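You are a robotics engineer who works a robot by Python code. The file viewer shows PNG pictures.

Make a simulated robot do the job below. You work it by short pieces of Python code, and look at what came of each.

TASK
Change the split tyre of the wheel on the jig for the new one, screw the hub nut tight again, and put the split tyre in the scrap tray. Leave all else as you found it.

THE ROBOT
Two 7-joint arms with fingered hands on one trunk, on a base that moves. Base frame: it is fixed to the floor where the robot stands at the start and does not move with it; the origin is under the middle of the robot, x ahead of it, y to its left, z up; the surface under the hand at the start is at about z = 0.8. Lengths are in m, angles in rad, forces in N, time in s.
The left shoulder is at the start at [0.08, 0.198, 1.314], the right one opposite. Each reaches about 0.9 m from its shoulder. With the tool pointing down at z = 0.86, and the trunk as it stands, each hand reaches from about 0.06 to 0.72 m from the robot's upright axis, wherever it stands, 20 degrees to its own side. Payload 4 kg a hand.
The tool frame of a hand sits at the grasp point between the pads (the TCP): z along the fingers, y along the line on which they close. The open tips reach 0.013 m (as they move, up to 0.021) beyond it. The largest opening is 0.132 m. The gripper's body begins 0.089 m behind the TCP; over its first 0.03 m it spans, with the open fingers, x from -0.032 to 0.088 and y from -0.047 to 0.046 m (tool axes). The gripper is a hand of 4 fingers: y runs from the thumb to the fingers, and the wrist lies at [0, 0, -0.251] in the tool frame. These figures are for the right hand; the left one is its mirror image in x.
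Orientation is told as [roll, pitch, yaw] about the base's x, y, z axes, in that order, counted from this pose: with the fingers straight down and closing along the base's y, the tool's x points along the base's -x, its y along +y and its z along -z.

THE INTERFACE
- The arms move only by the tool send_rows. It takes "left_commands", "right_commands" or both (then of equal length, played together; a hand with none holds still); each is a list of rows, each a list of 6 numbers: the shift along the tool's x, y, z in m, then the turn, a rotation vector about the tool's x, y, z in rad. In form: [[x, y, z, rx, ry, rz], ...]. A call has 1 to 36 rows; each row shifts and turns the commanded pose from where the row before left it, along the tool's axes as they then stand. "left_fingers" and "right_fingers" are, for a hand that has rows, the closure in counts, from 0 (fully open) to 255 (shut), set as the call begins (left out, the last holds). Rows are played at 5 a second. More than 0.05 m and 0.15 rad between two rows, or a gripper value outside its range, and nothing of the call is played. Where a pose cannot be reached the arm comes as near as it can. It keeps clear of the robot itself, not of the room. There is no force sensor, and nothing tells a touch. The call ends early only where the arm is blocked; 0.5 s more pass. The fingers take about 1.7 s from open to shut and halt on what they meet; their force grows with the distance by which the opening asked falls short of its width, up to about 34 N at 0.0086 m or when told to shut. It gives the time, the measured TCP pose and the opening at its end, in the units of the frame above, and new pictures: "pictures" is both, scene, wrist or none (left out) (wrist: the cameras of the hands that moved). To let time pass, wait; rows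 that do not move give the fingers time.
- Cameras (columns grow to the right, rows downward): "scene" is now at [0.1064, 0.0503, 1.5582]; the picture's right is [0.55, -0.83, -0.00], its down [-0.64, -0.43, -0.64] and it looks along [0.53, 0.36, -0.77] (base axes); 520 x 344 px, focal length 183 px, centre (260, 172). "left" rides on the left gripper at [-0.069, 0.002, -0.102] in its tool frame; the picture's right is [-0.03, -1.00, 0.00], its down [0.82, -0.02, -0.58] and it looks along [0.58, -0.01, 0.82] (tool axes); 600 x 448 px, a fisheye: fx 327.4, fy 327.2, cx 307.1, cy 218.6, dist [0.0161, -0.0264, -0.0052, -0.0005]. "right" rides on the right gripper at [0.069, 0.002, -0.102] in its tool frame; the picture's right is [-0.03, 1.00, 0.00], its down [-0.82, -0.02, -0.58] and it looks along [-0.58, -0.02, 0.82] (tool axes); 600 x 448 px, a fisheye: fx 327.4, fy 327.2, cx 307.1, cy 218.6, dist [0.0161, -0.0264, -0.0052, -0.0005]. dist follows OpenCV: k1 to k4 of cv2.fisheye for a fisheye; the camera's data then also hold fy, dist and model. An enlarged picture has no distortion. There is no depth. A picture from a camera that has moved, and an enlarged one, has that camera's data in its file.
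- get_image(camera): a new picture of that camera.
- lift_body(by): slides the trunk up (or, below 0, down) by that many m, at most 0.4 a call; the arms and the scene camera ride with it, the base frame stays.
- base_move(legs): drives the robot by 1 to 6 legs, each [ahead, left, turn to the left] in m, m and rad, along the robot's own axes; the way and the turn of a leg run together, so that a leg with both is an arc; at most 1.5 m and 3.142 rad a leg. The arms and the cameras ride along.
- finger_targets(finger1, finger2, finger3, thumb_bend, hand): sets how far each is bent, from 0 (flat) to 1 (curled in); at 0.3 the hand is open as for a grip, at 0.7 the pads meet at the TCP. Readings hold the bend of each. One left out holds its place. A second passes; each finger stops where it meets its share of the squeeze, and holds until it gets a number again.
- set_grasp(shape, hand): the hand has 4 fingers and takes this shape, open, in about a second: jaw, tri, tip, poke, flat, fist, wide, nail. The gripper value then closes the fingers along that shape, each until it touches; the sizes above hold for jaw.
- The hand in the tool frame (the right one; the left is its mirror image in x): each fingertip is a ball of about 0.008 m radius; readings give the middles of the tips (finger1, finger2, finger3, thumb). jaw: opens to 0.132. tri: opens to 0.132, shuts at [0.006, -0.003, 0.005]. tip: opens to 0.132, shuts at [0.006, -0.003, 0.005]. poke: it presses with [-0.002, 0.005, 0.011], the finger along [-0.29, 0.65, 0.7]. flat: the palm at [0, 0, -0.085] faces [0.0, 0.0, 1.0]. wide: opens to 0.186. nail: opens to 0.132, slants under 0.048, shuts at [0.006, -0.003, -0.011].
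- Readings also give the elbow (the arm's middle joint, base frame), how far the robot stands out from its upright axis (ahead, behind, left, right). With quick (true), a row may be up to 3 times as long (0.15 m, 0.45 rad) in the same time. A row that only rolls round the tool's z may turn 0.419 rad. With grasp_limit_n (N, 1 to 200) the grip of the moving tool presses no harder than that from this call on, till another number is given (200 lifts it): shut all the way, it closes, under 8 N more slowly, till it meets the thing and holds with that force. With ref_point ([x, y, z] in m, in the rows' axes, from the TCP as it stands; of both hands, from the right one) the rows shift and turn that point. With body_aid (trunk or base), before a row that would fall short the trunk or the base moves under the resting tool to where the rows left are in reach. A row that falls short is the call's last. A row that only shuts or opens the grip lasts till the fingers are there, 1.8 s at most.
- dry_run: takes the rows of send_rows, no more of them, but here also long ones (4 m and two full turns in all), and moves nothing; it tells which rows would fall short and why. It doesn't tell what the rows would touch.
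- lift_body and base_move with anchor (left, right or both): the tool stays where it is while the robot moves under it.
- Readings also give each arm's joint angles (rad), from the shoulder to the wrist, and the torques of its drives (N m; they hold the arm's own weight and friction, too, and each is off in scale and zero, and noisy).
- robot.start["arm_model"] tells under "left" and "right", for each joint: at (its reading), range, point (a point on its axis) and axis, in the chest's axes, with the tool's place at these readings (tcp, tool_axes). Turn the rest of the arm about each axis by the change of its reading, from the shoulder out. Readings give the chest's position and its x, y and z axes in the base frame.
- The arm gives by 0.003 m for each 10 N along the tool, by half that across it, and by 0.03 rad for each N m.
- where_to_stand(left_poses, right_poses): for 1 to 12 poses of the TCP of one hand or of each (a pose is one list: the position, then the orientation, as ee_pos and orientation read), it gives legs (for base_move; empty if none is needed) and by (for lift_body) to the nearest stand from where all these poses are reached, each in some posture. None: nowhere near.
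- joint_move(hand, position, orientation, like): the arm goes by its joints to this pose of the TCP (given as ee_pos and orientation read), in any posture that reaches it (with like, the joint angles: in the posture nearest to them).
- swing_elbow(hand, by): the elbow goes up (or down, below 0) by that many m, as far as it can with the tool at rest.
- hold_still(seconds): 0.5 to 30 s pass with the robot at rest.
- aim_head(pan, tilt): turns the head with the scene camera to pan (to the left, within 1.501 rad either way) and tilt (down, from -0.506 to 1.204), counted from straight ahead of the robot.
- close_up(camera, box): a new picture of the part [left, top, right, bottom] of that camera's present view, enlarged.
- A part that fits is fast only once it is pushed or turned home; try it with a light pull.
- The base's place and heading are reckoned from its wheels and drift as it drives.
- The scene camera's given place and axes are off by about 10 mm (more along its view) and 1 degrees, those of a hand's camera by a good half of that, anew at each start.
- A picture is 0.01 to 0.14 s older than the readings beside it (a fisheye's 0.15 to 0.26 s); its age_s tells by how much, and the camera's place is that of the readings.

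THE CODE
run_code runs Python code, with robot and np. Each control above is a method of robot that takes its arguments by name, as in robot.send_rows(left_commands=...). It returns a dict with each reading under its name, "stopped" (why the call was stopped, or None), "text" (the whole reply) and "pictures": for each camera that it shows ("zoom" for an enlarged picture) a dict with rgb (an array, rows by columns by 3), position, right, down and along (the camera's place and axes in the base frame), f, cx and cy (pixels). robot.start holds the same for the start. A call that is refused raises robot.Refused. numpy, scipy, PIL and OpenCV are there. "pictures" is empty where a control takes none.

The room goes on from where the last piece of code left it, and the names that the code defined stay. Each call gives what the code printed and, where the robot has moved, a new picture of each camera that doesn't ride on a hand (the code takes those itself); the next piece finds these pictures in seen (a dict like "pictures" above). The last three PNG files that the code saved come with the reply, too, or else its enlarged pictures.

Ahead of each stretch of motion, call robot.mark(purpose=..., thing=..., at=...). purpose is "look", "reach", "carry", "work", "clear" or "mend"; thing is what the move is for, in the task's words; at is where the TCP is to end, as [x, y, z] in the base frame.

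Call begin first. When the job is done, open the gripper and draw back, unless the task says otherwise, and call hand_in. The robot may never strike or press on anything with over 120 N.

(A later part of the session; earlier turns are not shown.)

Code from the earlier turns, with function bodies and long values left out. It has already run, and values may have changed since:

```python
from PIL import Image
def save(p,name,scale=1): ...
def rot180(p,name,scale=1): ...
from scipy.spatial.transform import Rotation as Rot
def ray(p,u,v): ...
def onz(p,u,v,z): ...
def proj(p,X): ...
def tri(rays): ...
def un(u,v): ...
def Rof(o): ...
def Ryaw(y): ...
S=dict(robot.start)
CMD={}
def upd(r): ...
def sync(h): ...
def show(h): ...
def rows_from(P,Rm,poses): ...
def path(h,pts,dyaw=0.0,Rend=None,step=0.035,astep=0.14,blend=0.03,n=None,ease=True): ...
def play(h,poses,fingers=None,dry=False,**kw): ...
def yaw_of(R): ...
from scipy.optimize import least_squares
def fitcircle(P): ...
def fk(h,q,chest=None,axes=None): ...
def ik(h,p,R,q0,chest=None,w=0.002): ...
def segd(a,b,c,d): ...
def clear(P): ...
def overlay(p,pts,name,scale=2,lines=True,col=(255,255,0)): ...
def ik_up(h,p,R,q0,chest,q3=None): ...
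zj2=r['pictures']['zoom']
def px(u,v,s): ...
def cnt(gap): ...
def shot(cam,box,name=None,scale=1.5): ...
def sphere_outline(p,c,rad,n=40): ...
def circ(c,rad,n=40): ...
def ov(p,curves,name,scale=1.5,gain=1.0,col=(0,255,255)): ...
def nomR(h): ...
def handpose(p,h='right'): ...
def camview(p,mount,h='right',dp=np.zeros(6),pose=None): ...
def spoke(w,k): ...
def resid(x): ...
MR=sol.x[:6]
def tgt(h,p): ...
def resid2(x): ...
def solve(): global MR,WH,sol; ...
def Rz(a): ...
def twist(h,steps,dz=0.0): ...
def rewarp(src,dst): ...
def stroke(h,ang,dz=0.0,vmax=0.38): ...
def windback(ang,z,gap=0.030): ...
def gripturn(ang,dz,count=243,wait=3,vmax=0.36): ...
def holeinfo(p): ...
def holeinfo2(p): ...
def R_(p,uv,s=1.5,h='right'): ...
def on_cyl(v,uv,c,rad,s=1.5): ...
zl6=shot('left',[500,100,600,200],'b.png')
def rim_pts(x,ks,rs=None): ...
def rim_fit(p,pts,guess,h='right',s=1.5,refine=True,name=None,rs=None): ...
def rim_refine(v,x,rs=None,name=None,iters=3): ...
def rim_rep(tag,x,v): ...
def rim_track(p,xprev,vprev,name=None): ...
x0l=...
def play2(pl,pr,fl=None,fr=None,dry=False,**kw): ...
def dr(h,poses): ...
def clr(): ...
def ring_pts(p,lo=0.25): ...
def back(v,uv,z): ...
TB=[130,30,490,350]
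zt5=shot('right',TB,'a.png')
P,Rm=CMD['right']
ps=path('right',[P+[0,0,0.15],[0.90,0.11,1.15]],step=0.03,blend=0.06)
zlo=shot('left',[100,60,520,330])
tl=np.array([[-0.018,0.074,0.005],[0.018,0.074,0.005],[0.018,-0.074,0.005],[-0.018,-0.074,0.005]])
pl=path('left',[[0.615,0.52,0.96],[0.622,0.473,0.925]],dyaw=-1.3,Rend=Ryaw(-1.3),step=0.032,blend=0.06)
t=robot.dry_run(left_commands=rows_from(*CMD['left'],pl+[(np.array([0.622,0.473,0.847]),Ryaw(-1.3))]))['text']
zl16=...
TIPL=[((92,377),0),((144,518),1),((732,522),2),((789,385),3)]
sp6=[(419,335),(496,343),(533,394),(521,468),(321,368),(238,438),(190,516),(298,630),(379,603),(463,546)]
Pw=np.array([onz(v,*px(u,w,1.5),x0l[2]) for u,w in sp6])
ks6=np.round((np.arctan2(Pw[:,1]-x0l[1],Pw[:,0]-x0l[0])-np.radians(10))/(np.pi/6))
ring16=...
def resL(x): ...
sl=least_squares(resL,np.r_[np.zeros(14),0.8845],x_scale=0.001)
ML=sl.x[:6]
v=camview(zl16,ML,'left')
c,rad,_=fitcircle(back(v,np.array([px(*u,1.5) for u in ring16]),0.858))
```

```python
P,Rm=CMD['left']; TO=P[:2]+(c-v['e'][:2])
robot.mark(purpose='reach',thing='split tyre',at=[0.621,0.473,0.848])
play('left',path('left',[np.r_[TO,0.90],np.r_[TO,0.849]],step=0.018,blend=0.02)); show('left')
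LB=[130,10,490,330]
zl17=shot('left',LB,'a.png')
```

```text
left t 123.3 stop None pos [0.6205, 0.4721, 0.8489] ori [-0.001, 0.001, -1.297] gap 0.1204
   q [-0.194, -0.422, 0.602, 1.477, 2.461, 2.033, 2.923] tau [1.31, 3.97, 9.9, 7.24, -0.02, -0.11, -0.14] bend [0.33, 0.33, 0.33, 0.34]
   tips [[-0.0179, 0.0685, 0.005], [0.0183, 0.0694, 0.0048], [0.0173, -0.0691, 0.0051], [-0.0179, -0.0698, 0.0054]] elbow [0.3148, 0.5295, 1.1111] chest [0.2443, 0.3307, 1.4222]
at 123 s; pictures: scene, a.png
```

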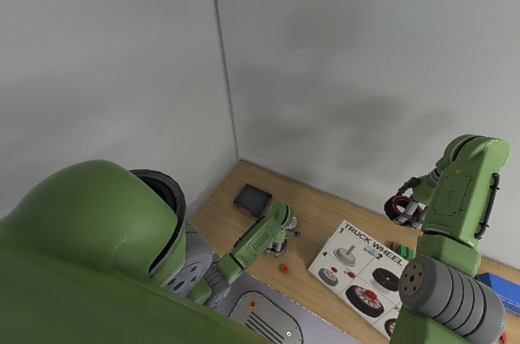

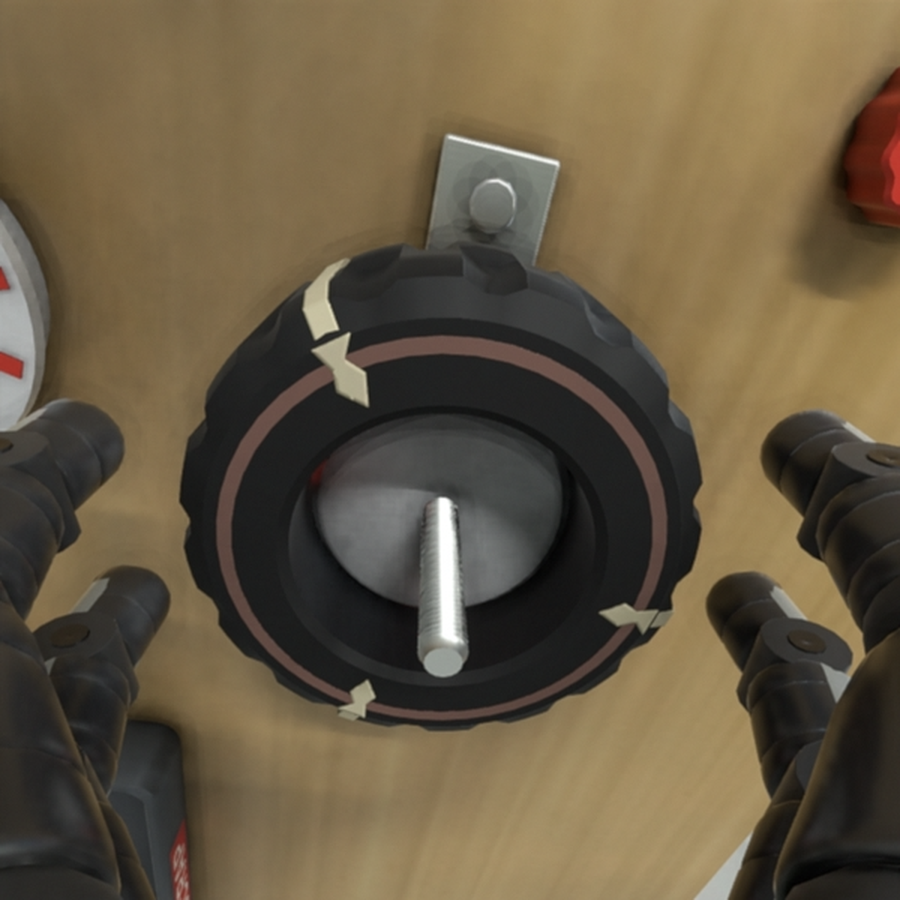

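```python
P,Rm=CMD['left']
play('left',[(P,Rm)]*4,fingers=cnt(0.080)); show('left')
zl18=shot('left',LB,'a.png')
robot.mark(purpose='carry',thing='split tyre',at=[0.621,0.473,0.87])
play('left',[(P+[0,0,z],Rm) for z in (0.002,0.005,0.009,0.014,0.019,0.022)]); show('left')
zl19=shot('left',LB,'b.png')
for p,uv in ((zl17,(443,662)),): print(onz(camview(p,ML,'left'),*px(*uv,1.5),0.883))
v=camview(zl19,ML,'left'); ov(v,[circ([0.6212,0.4725,0.883],0.003),circ([0.6212,0.4725,0.836],0.027)],'b.png')
```

```text
left t 125.4 stop None pos [0.6217, 0.4729, 0.8502] ori [0.001, -0.001, -1.297] gap 0.0852
   q [-0.192, -0.421, 0.602, 1.475, 2.461, 2.033, 2.922] tau [0.81, 3.42, 9.07, 6.45, 0.18, 0.33, -0.09] bend [0.44, 0.45, 0.43, 0.44]
   tips [[-0.0182, 0.0502, 0.0058], [0.018, 0.0487, 0.0051], [0.0188, -0.0521, 0.0049], [-0.0187, -0.0517, 0.0067]] elbow [0.3182, 0.5273, 1.1116] chest [0.2446, 0.3309, 1.4222]
left t 127.1 stop None pos [0.6198, 0.4734, 0.8703] ori [0.001, -0.001, -1.295] gap 0.0857
   q [-0.192, -0.452, 0.654, 1.511, 2.412, 2.119, 2.873] tau [1.37, 4.5, 9.68, 6.73, -0.14, 0.18, -0.18] bend [0.44, 0.45, 0.43, 0.45]
   tips [[-0.0182, 0.0502, 0.0058], [0.018, 0.0487, 0.0051], [0.0188, -0.0521, 0.0049], [-0.0187, -0.0517, 0.0067]] elbow [0.316, 0.5303, 1.1153] chest [0.2444, 0.3307, 1.4222]
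[0.6208 0.4722 0.883 ]
at 127 s; pictures: scene, a.png, b.png
```

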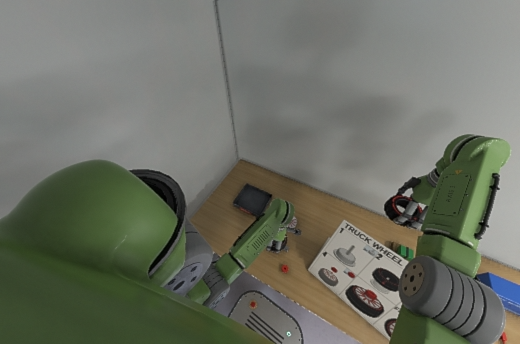

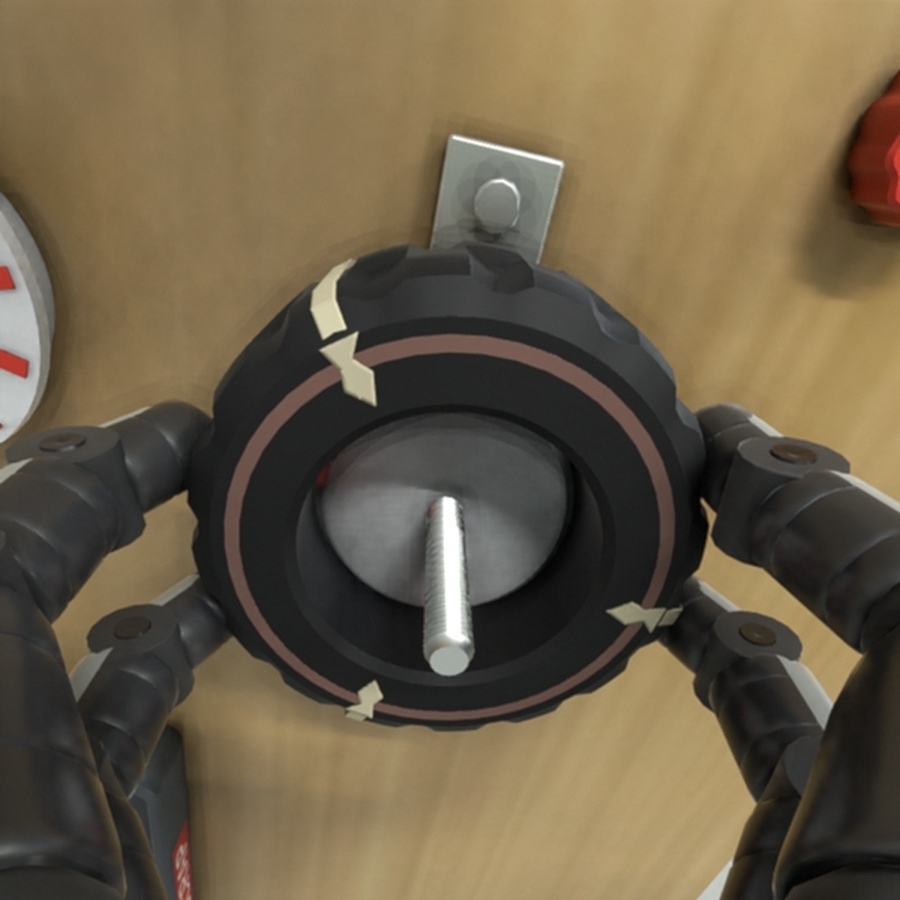

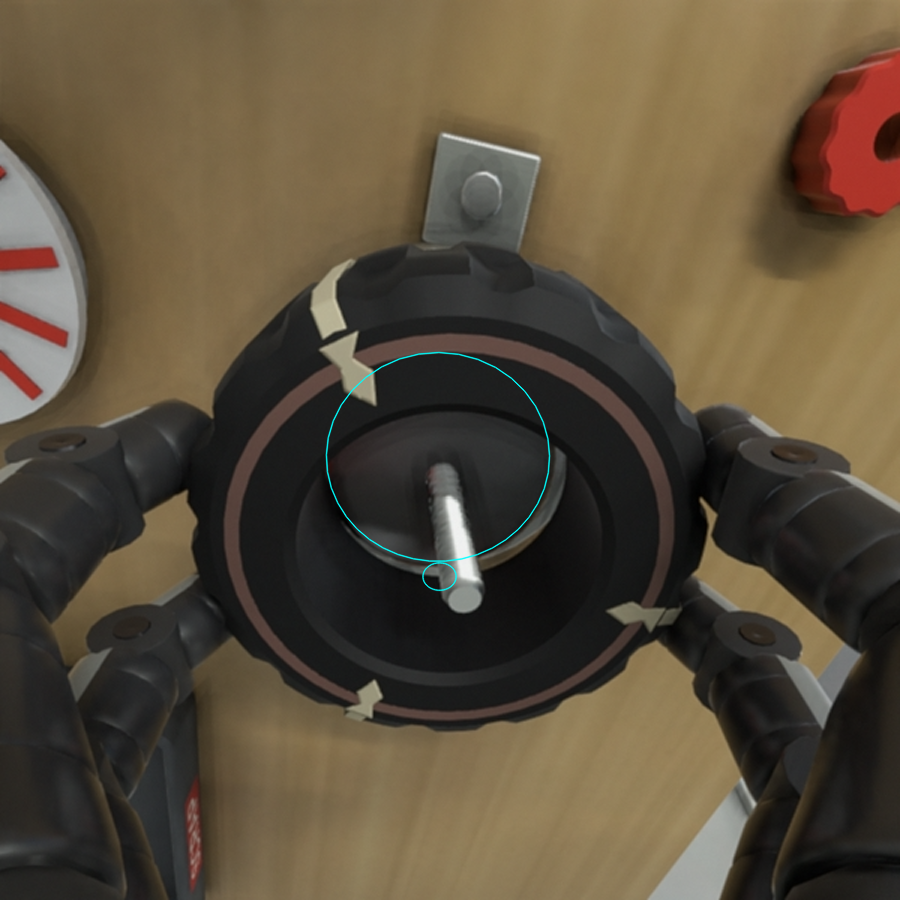

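```python
def bright(p,name,g=0.55,scale=1.5):
    im=np.asarray(p['rgb']).astype(np.uint8); im=Image.fromarray((255*(im/255.)**g).astype(np.uint8)); im.resize((int(im.width*scale),int(im.height*scale)),Image.LANCZOS).save(name)
zl20=shot('left',[230,110,390,270]); bright(zl20,'a.png')
z12=shot('scene',[258,222,296,260]); bright(z12,'b.png',0.7,2)
rr=robot.get_image(camera='right')['pictures']['right']; u=proj(rr,[0.621,0.472,0.83])[0]; print(u)
zr3=shot('right',[int(u[0]-32),int(u[1]-32),int(u[0]+32),int(u[1]+32)]); bright(zr3,'c.png',0.7)
```

```text
[408.8599 269.111 ]
at 127 s; pictures: a.png, b.png, c.png
```

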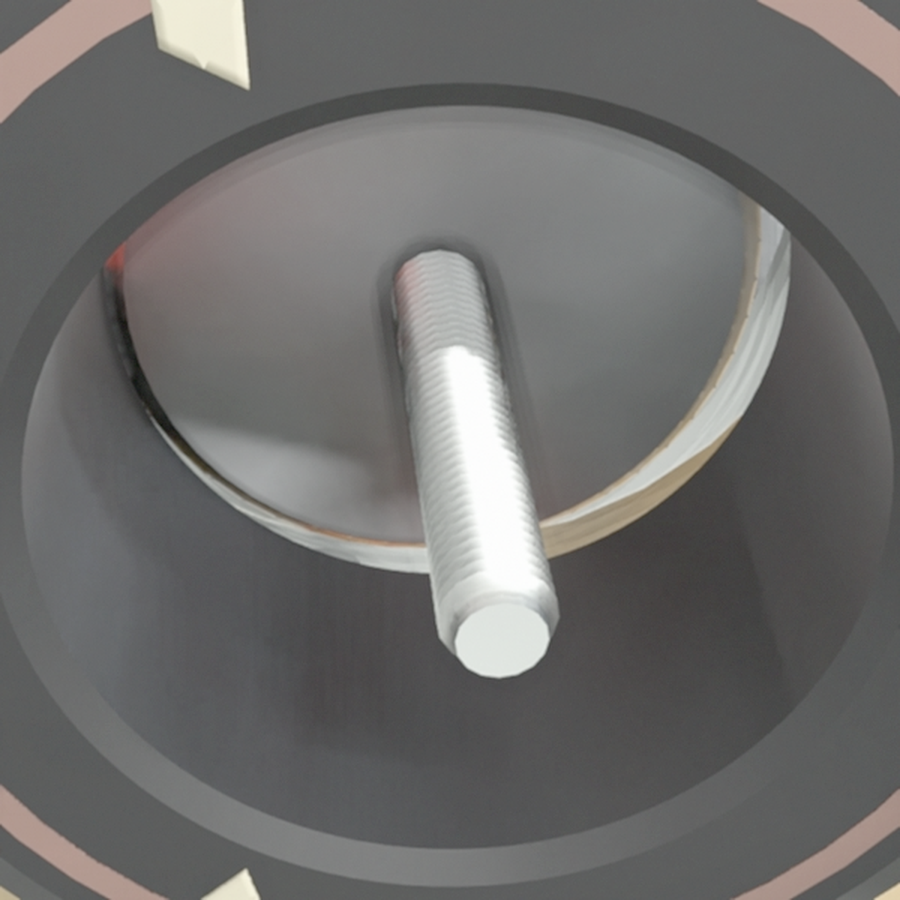

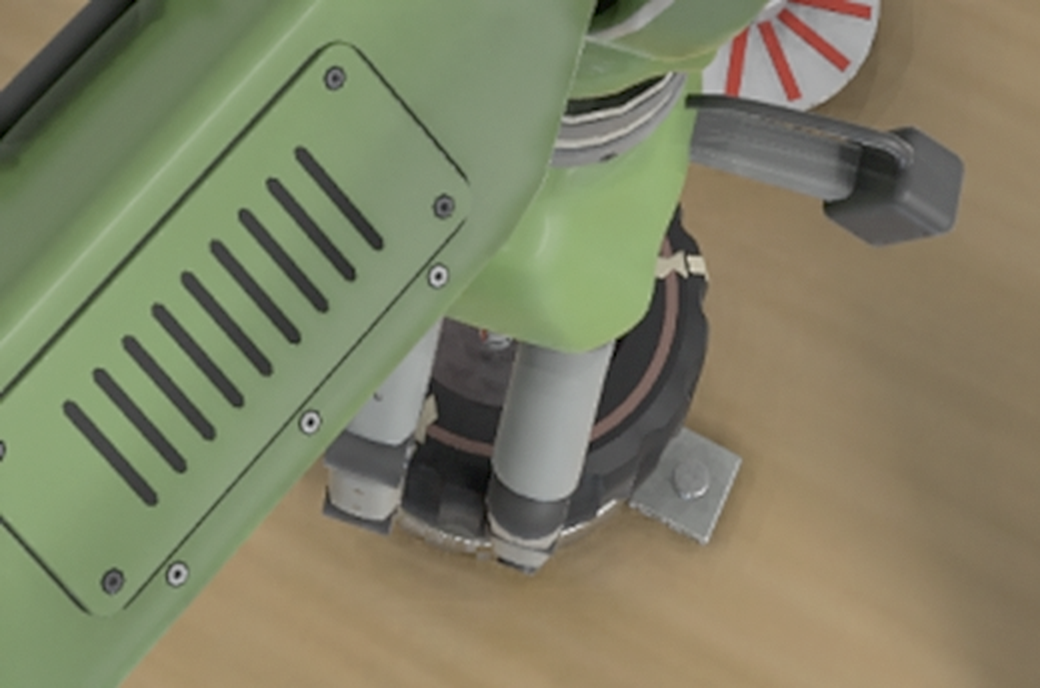

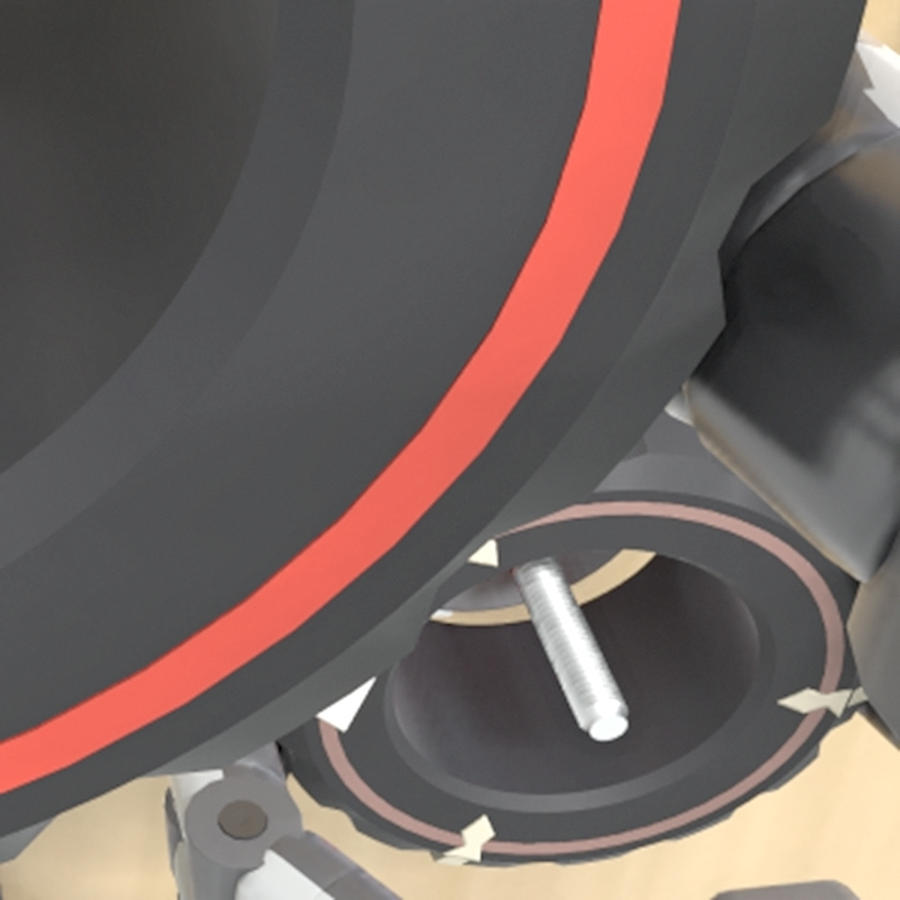

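```python
top,e1=tri([R_(zl20,(502,640),h='left'),R_(zr3,(607,726))]); bot,e2=tri([R_(zl20,(442,290),h='left'),R_(zr3,(535,575))]); print(top,e1,bot,e2,np.degrees((top-bot)[:2]/(top-bot)[2]))
v=camview(zl19,ML,'left')
r19=[(450,343),(365,356),(275,420),(232,520),(260,635),(330,697),(450,716),(560,690),(640,620),(666,520),(630,425),(545,362)]
for z in (0.878,0.880): print(z,fitcircle(back(v,np.array([px(*u,1.5) for u in r19]),z)),v['e'])
v=camview(zl17,ML,'left')
r17=[(445,345),(360,358),(270,420),(225,520),(252,635),(325,697),(443,716),(553,690),(633,620),(659,520),(623,425),(540,364)]
print(fitcircle(back(v,np.array([px(*u,1.5) for u in r17]),0.858)),v['e'],onz(v,*px(442,510,1.5),0.836))
print(CMD['left'][0],CMD['left'][1][:,1])
```

```text
[0.6145 0.4777 0.8807] [np.float64(1.6328758590837306e-05), np.float64(1.632875859106187e-05)] [0.6236 0.4641 0.8605] [np.float64(0.0010104793715266214), np.float64(0.001010479371526584)] [-25.5498  38.467 ]
0.878 (array([0.6192, 0.474 ]), np.float64(0.040809905506718515), np.float64(0.0005848653218331811)) [0.6203 0.4733 0.8705]
0.88 (array([0.6196, 0.4727]), np.float64(0.03996246178910381), np.float64(0.0005727202203808927)) [0.6203 0.4733 0.8705]
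(array([0.621 , 0.4722]), np.float64(0.04003590245608378), np.float64(0.0005789765953332912)) [0.6205 0.4722 0.8488] [0.6206 0.4712 0.836 ]
[0.6182 0.4753 0.871 ] [0.9636 0.2675 0.    ]
at 127 s; pictures: none, as the robot has not moved
```

```python
def hub_fit(v,edge,topuv,extra=None,RH=0.0268,L=0.047,s=1.5):
    E=np.array([px(*u,s) for u in edge])
    def f(x):
        n=Rot.from_rotvec([x[3],x[4],0]).as_matrix()[:,2]; c=x[:3]
        d=np.outer((E[:,0]-v['cx'])/v['f'],v['right'])+np.outer((E[:,1]-v['cy'])/v['f'],v['down'])+v['along']
        Q=v['position']+d*(((c-v['position'])@n)/(d@n))[:,None]
        out=[(np.linalg.norm(Q-c,axis=1)-RH)/0.0002,(proj(v,c+L*n)[0]-px(*topuv,s))/1.5]
        if extra: out.append((proj(extra[0],c+L*n)[0]-px(*extra[1],s))/15)
        return np.concatenate(out)
    sol=least_squares(f,[0.621,0.472,0.836,0,0],x_scale=[1e-3]*3+[1e-2]*2); x=sol.x; n=Rot.from_rotvec([x[3],x[4],0]).as_matrix()[:,2]
    print('hub top centre',x[:3],'lean',np.degrees(n[:2]),'stud top',x[:3]+L*n,'cost',round(sol.cost,1)); return x
e20=[(125,270),(135,350),(165,410),(220,475),(300,522),(400,543),(560,515),(620,478),(690,400),(735,310),(750,230)]
hub_fit(camview(zl20,ML,'left'),e20,(502,640))
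hub_fit(camview(zl20,ML,'left'),e20,(502,640),(camview(zr3,MR),(607,726)))
e17=[(316,505),(328,548),(362,585),(410,604),(480,601),(525,577),(555,540),(563,495),(550,462)]
hub_fit(camview(zl17,ML,'left'),e17,(443,662))
e16=[(353,425),(365,470),(395,500),(430,514),(480,512),(515,490),(538,455),(543,420),(530,380),(500,352),(450,337),(400,350)]
hub_fit(camview(zl16,ML,'left'),e16,(453,501))
```

```text
hub top centre [0.6194 0.4749 0.8357] lean [-5.3202  1.8963] stud top [0.615  0.4765 0.8825] cost 9.9
hub top centre [0.6193 0.4749 0.8357] lean [-5.3196  1.8958] stud top [0.615  0.4765 0.8825] cost 9.9
hub top centre [0.6205 0.4736 0.8334] lean [-0.4771  2.0452] stud top [0.6201 0.4753 0.8803] cost 12.6
hub top centre [0.62   0.4755 0.8307] lean [-0.0585  1.9156] stud top [0.62   0.477  0.8776] cost 27.2
at 127 s; pictures: none, as the robot has not moved
```

```python
robot.mark(purpose='mend',thing='split tyre',at=[0.6215,0.4725,0.867])
P,Rm=CMD['left']
play('left',[(P+d,Rm) for d in ([0.0005,0,-0.0015],[0.0012,-0.0002,-0.003],[0.002,-0.0004,-0.004],[0.0022,-0.0004,-0.004])]); show('left')
zl21=shot('left',[230,110,390,270]); bright(zl21,'a.png')
v=camview(zl21,ML,'left'); print(proj(v,[[0.6208,0.4722,0.883],[0.6208,0.4722,0.836]])*1.5)
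```

```text
left t 128.4 stop None pos [0.6224, 0.4728, 0.8657] ori [-0.001, 0.001, -1.297] gap 0.0857
   q [-0.19, -0.436, 0.644, 1.496, 2.419, 2.107, 2.878] tau [1.5, 4.75, 10.27, 6.93, -0.08, -0.05, -0.12] bend [0.44, 0.45, 0.43, 0.45]
   tips [[-0.0182, 0.0502, 0.0058], [0.018, 0.0487, 0.0051], [0.0188, -0.0521, 0.0049], [-0.0187, -0.0517, 0.0067]] elbow [0.3186, 0.5287, 1.1147] chest [0.2443, 0.3307, 1.4222]
[[475.0608 634.6827]
 [457.9129 301.7583]]
at 128 s; pictures: scene, a.png
```

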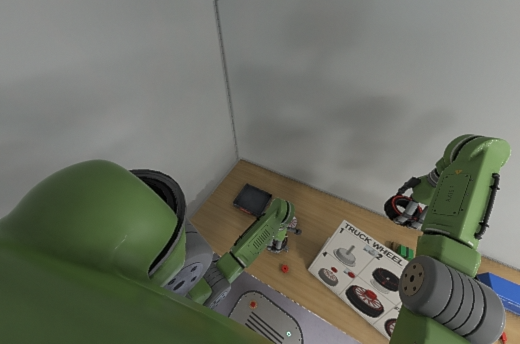

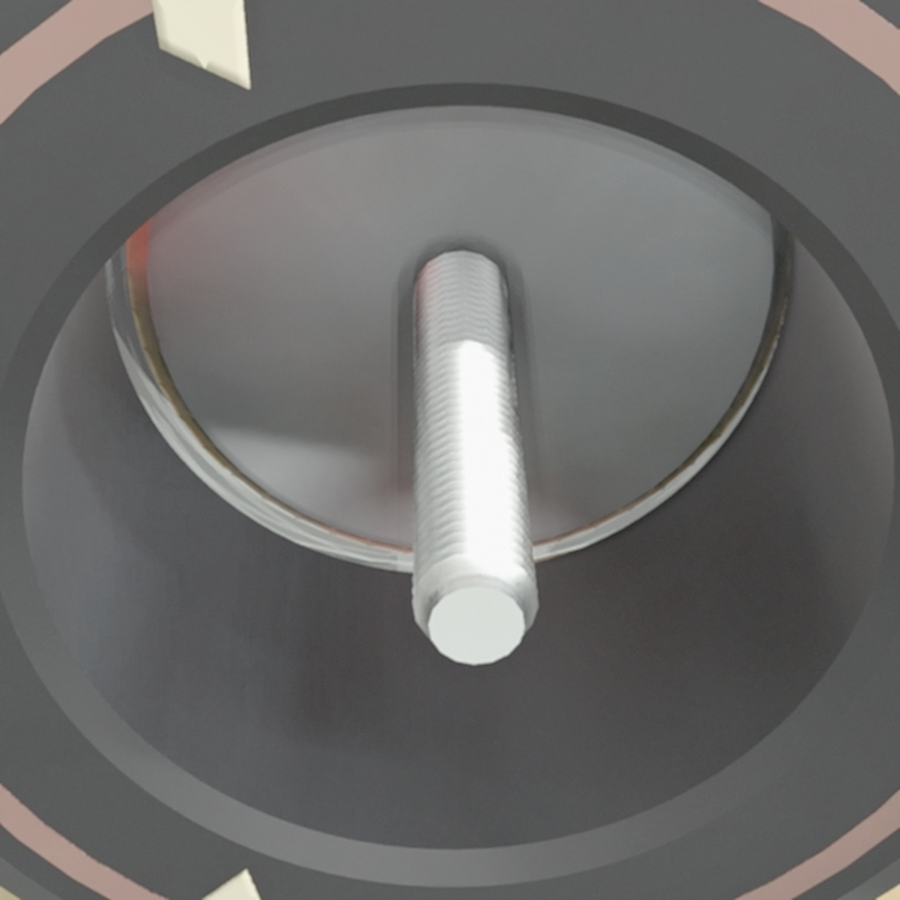

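```python
robot.mark(purpose='carry',thing='split tyre',at=[0.621,0.473,0.93])
P,Rm=CMD['left']
play('left',[(P+[-0.0003,0,z],Rm) for z in (0.002,0.005,0.009,0.014)]); show('left')
zl22=shot('left',[230,110,390,270]); bright(zl22,'a.png')
v=camview(zl22,ML,'left'); print(proj(v,[[0.6208,0.4722,0.883],[0.6208,0.4722,0.836]])*1.5)
```

```text
left t 129.7 stop None pos [0.6228, 0.4721, 0.8803] ori [0.001, 0.001, -1.297] gap 0.0857
   q [-0.19, -0.452, 0.679, 1.513, 2.388, 2.161, 2.847] tau [1.27, 4.65, 10.0, 7.02, -0.08, -0.04, -0.08] bend [0.44, 0.45, 0.43, 0.45]
   tips [[-0.0182, 0.0502, 0.0058], [0.018, 0.0487, 0.0051], [0.0188, -0.0521, 0.0049], [-0.0187, -0.0517, 0.0067]] elbow [0.3184, 0.5276, 1.1169] chest [0.2444, 0.3307, 1.4221]
[[471.7281 511.8617]
 [457.3399 233.8276]]
at 130 s; pictures: scene, a.png
```

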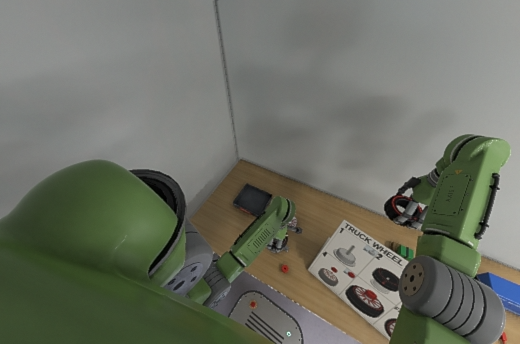

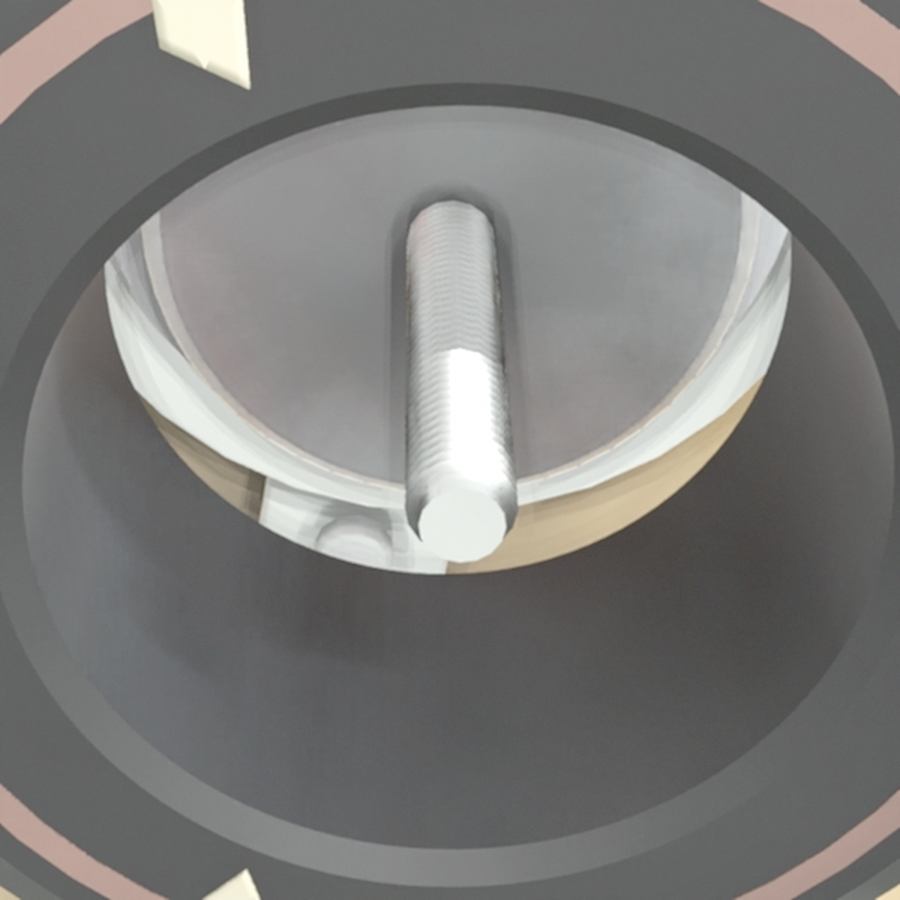

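```python
P,Rm=CMD['left']
pl=path('left',[[P[0],P[1],0.945],[0.60,0.60,0.99],[0.575,0.73,1.04]],dyaw=1.3,Rend=Ryaw(0),step=0.03,blend=0.018)
sync('right')
pr=[CMD['right']]*4+path('right',[[0.645,0.43,1.155],[0.621,0.472,1.02],[0.621,0.472,0.935]],Rend=Ryaw(1.66),step=0.035,blend=0.05)
print(len(pl),len(pr))
n=len(pr); a=dict(left_commands=rows_from(*CMD['left'],pl+[pl[-1]]*(n-len(pl))),right_commands=rows_from(*CMD['right'],pr))
t=robot.dry_run(**a)['text']; print(t)
q=np.array(S['right_joint angles']); out=[]
for p_,R_m in pr:
    q,e=ik('right',p_,R_m,q); Pq,_=fk('right',q); out.append(round(float(clear(Pq)),3))
print(out)
if t.startswith('every'):
    robot.mark(purpose='carry',thing='new tyre',at=[0.621,0.472,0.935])
    play2(pl,pr); show('left'); show('right')
    zt8=shot('right',[210,90,410,290]); bright(zt8,'a.png',0.6)
    rr=robot.get_image(camera='left')['pictures']['left']; u=proj(rr,[0.621,0.472,0.86])[0]; print(u)
    LV=[int(min(u[0]-50,500)),int(u[1]-50),int(min(u[0]+50,600)),int(u[1]+50)]
    zl23=shot('left',LV); bright(zl23,'b.png',0.7)
```

```text
14 23
right hand would fall short: row 12, 13, 14 (row 12: joint 3, 6 at its end (1 is at the shoulder); short by 0.034 m and 0.0 rad; no clear posture reaches the last pose from here; it does with the base 0.071 m ahead and 0.071 to the left; it does with the tool turned by [0.332, 0.401, 0.0] rad about the base axes; with body_aid the robot looks for a place from which the rows are in reach)
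left fingertips at the last pose, as now bent (base frame): [[0.596, 0.777, 1.034], [0.56, 0.776, 1.035], [0.56, 0.675, 1.035], [0.597, 0.675, 1.034]]
right fingertips at the last pose, as now bent (base frame): [[0.575, 0.451, 0.929], [0.57, 0.487, 0.929], [0.672, 0.496, 0.93], [0.677, 0.46, 0.929]]
[0.139, 0.139, 0.139, 0.139, 0.134, 0.122, 0.107, 0.095, 0.087, 0.083, 0.085, 0.097, 0.118, 0.145, 0.171, 0.185, 0.192, 0.201, 0.211, 0.216, 0.217, 0.217, 0.217]
at 130 s; pictures: scene
```

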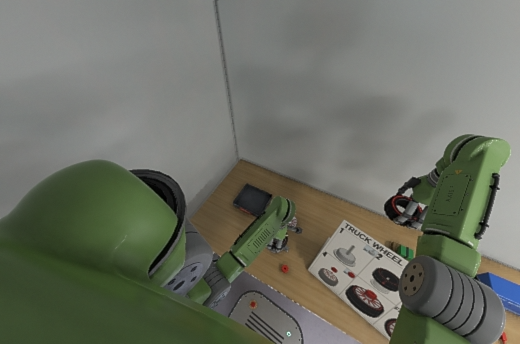

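```python
pr=[CMD['right']]*2+path('right',[[0.855,0.31,1.12],[0.78,0.45,1.06],[0.621,0.472,0.99],[0.621,0.472,0.935]],Rend=Ryaw(1.66),step=0.033,blend=0.05)
n=len(pr); a=dict(left_commands=rows_from(*CMD['left'],pl+[pl[-1]]*(n-len(pl))),right_commands=rows_from(*CMD['right'],pr))
t=robot.dry_run(**a)['text']; print(n,t)
q=np.array(S['right_joint angles']); out=[]
for p_,R_m in pr:
    q,e=ik('right',p_,R_m,q); Pq,_=fk('right',q); out.append(round(float(clear(Pq)),3))
print(out)
if t.startswith('every') and min(out)>0.095:
    robot.mark(purpose='carry',thing='new tyre',at=[0.621,0.472,0.935])
    play2(pl,pr); show('left'); show('right')
    zt8=shot('right',[210,90,410,290]); bright(zt8,'a.png',0.6)
    rr=robot.get_image(camera='left')['pictures']['left']; u=proj(rr,[0.621,0.472,0.86])[0]; print(u)
    LV=[int(min(u[0]-50,500)),int(u[1]-50),int(min(u[0]+50,600)),int(u[1]+50)]
    zl23=shot('left',LV); bright(zl23,'b.png',0.7)
```

```text
22 every row is in reach
left fingertips at the last pose, as now bent (base frame): [[0.596, 0.777, 1.034], [0.56, 0.776, 1.035], [0.56, 0.675, 1.035], [0.597, 0.675, 1.034]]
right fingertips at the last pose, as now bent (base frame): [[0.575, 0.451, 0.929], [0.57, 0.487, 0.929], [0.673, 0.496, 0.93], [0.677, 0.46, 0.929]]
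[0.139, 0.139, 0.138, 0.135, 0.132, 0.129, 0.126, 0.121, 0.117, 0.115, 0.117, 0.127, 0.142, 0.155, 0.163, 0.169, 0.179, 0.193, 0.209, 0.217, 0.217, 0.217]
left t 135.3 stop None pos [0.577, 0.7284, 1.0392] ori [0.005, 0.006, -0.004] gap 0.0856
   q [0.646, -0.606, 1.283, 1.386, 1.826, 2.876, 2.744] tau [0.84, 5.72, 12.12, 6.5, -0.11, -0.03, -0.1] bend [0.44, 0.45, 0.43, 0.45]
   tips [[-0.0182, 0.0502, 0.0058], [0.018, 0.0487, 0.0051], [0.0188, -0.0521, 0.0049], [-0.0187, -0.0517, 0.0067]] elbow [0.3492, 0.5523, 1.1785] chest [0.2432, 0.3318, 1.425]
right t 135.3 stop None pos [0.6222, 0.4744, 0.935] ori [0.0, 0.001, 1.66] gap 0.0854
   q [-0.845, -0.01, 0.824, 0.934, 2.381, 2.173, 0.0] tau [2.52, 16.53, 6.9, 4.65, -0.19, -0.1, 0.46] bend [0.45, 0.44, 0.43, 0.44]
   tips [[0.0181, 0.0489, 0.0054], [-0.0175, 0.0513, 0.0056], [-0.0169, -0.0525, 0.0051], [0.0176, -0.0528, 0.0059]] elbow [0.4184, 0.2457, 1.1677] chest [0.2432, 0.3318, 1.425]
[557.0552  85.6079]
at 135 s; pictures: scene, a.png, b.png
```

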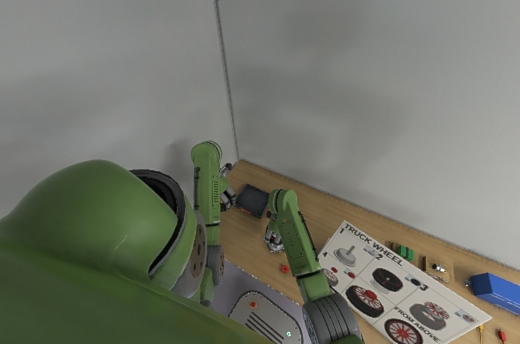

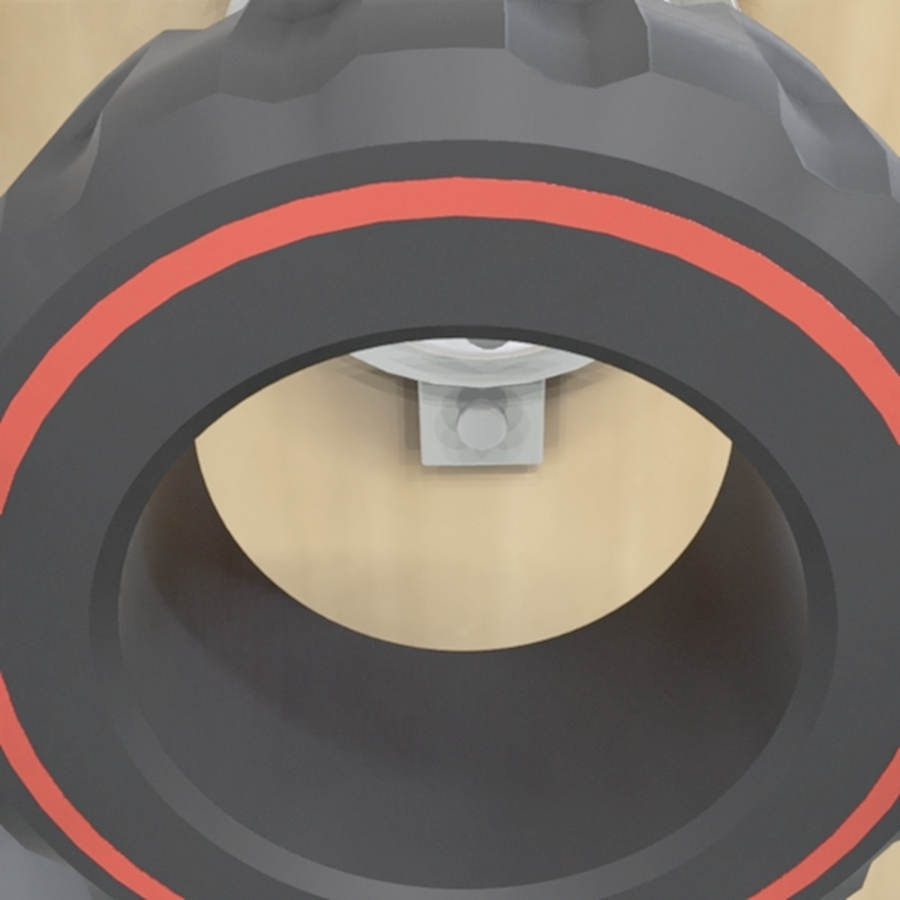

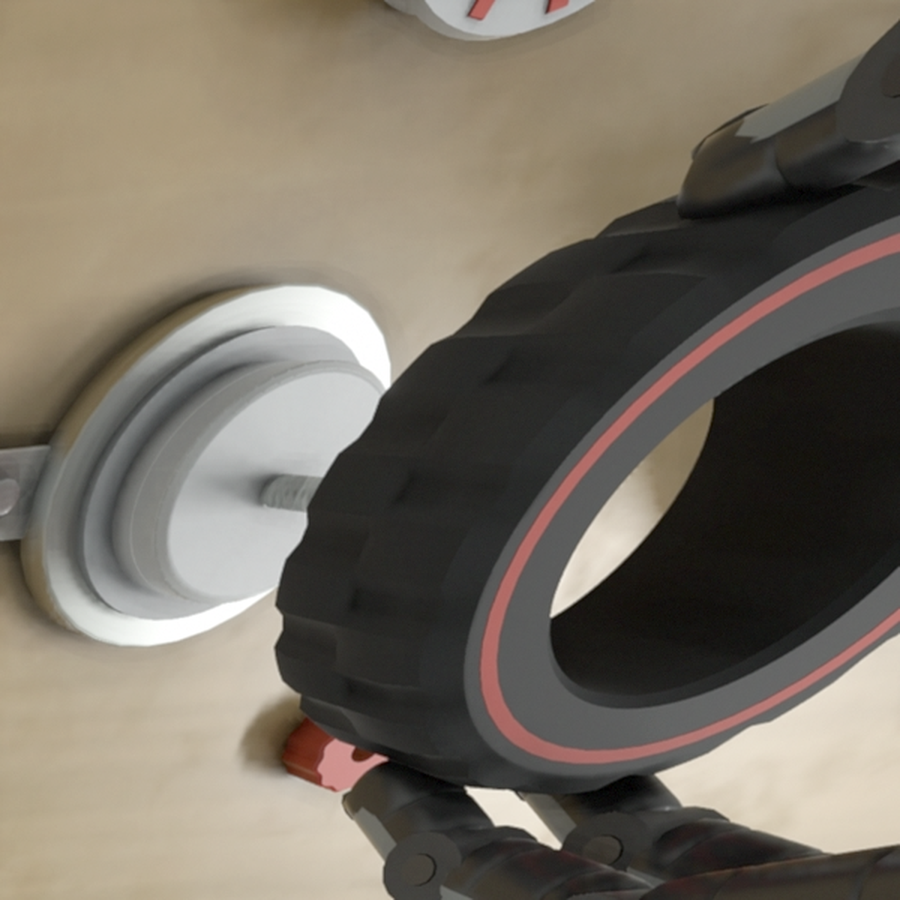

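```python
def ring_fit(v,z0,R=0.040,lo=0.25,mask=None):
    uv=ring_pts(v,lo)
    Q=back(v,uv,z0); c,_,_=fitcircle(Q)
    for _ in range(3):
        k=abs(np.linalg.norm(Q[:,:2]-c,axis=1)-R)<0.005; c,_,_=fitcircle(Q[k])
    uv=uv[k]; d=np.outer((uv[:,0]-v['cx'])/v['f'],v['right'])+np.outer((uv[:,1]-v['cy'])/v['f'],v['down'])+v['along']
    ang=np.arctan2(Q[k,1]-c[1],Q[k,0]-c[0]); b=((ang+np.pi)/(2*np.pi)*48).astype(int)%48
    def f(x):
        n=Rot.from_rotvec([x[3],x[4],0]).as_matrix()[:,2]; P_=v['position']+d*(((x[:3]-v['position'])@n)/(d@n))[:,None]
        rr=np.linalg.norm(P_-x[:3],axis=1); return np.array([rr[b==i].mean()-R for i in np.unique(b)])*1e3
    x=least_squares(f,np.r_[c,z0,0,0],x_scale=[1e-3]*3+[1e-2]*2).x; n=Rot.from_rotvec([x[3],x[4],0]).as_matrix()[:,2]
    print('ring',x[:3],'lean',np.degrees(n[:2]),'in tool',v['Rt'].T@(x[:3]-v['e']),'hand',v['e']); return x
zt9=shot('right',TB); v=camview(zt9,MR); xr=ring_fit(v,0.948)
ring_fit(camview(zt5,MR),0.843);
print('tab',onz(camview(zt8,MR),*px(482,465,1.5),0.8041),'earlier',onz(camview(zj2,MR),*px(831.5,405,1.5),0.8041))
AX3=np.array([0.621,0.4722])
P,Rm=CMD['right']; T3=P[:2]+(AX3-xr[:2]); print(T3)
robot.mark(purpose='carry',thing='new tyre',at=[0.621,0.472,0.846])
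play('right',path('right',[np.r_[T3,0.91],np.r_[T3,0.877]],step=0.015)); show('right')
zt10=shot('right',TB); v=camview(zt10,MR); xr=ring_fit(v,0.89)
CB=[230,110,390,270]
zt11=shot('right',CB); bright(zt11,'a.png',0.6)
zl24=shot('left',LV); bright(zl24,'b.png',0.7)
```

```text
ring [0.6171 0.3726 1.0186] lean [ 48.9035 -26.6453] in tool [ 0.1021  0.0155 -0.0832] hand [0.6236 0.4756 0.9354]
ring [0.9212 0.094  0.8426] lean [0.0033 0.1439] in tool [-0.0001 -0.0016 -0.013 ] hand [0.9196 0.0938 0.8296]
tab [0.6166 0.5392 0.8041] earlier [0.6139 0.5378 0.8041]
[0.6249 0.5716]
right t 138.1 stop None pos [0.627, 0.5737, 0.8753] ori [0.0, 0.003, 1.662] gap 0.0856
   q [-0.96, 0.511, 0.347, 0.609, 2.595, 1.765, 0.332] tau [1.52, 22.34, 8.1, 4.76, -0.24, -0.04, 0.44] bend [0.45, 0.44, 0.43, 0.44]
   tips [[0.0183, 0.0485, 0.007], [-0.0176, 0.0506, 0.0059], [-0.0169, -0.0525, 0.0051], [0.0176, -0.0528, 0.0059]] elbow [0.4561, 0.3259, 1.1955] chest [0.2432, 0.3331, 1.4251]
ring [0.6287 0.5742 0.8885] lean [0.0266 0.2199] in tool [-0.0003 -0.0017 -0.0128] hand [0.6271 0.5737 0.8757]
at 138 s; pictures: scene, a.png, b.png
```

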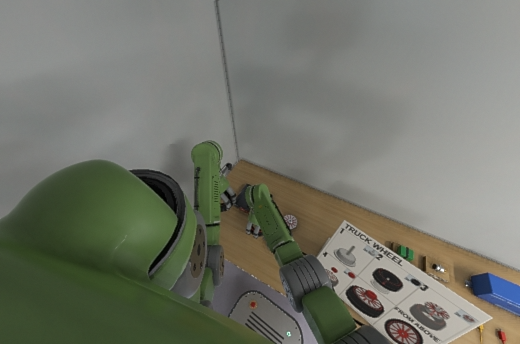

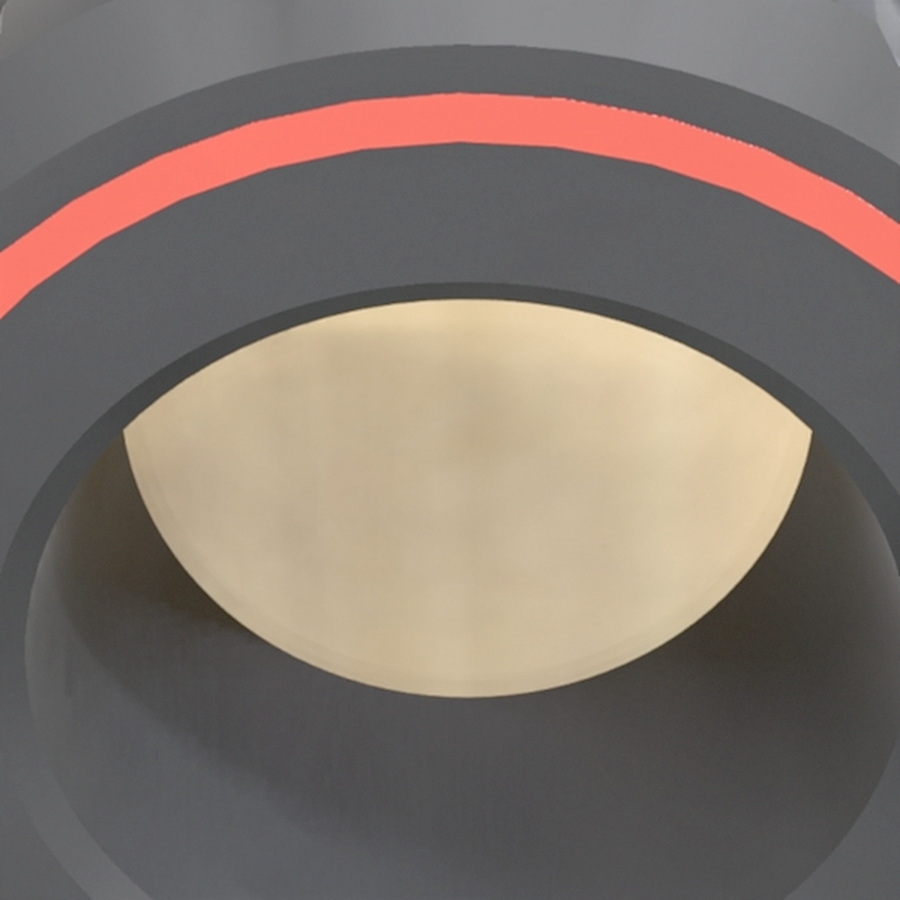

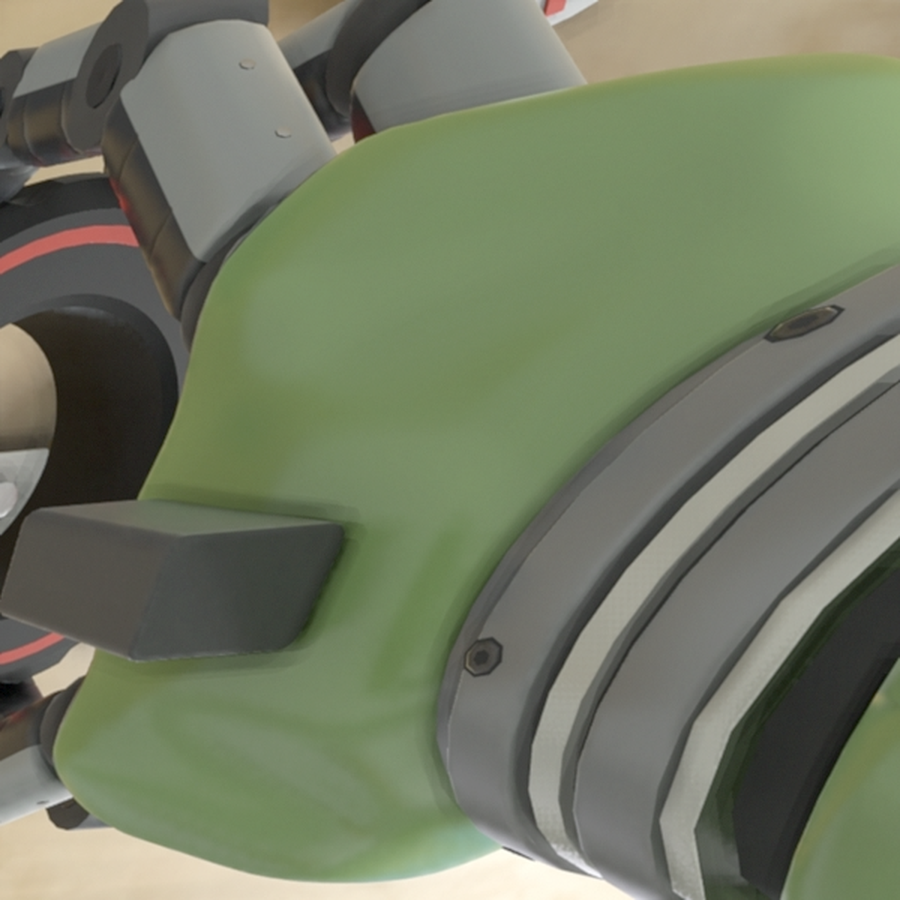

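```python
z13=shot('scene',[255,215,300,262]); bright(z13,'a.png',0.8,2)
zt12=shot('right',[200,0,420,130]); bright(zt12,'b.png',0.8)
save(zt9,'c.png',1.5)
```

```text
at 138 s; pictures: a.png, b.png, c.png
```

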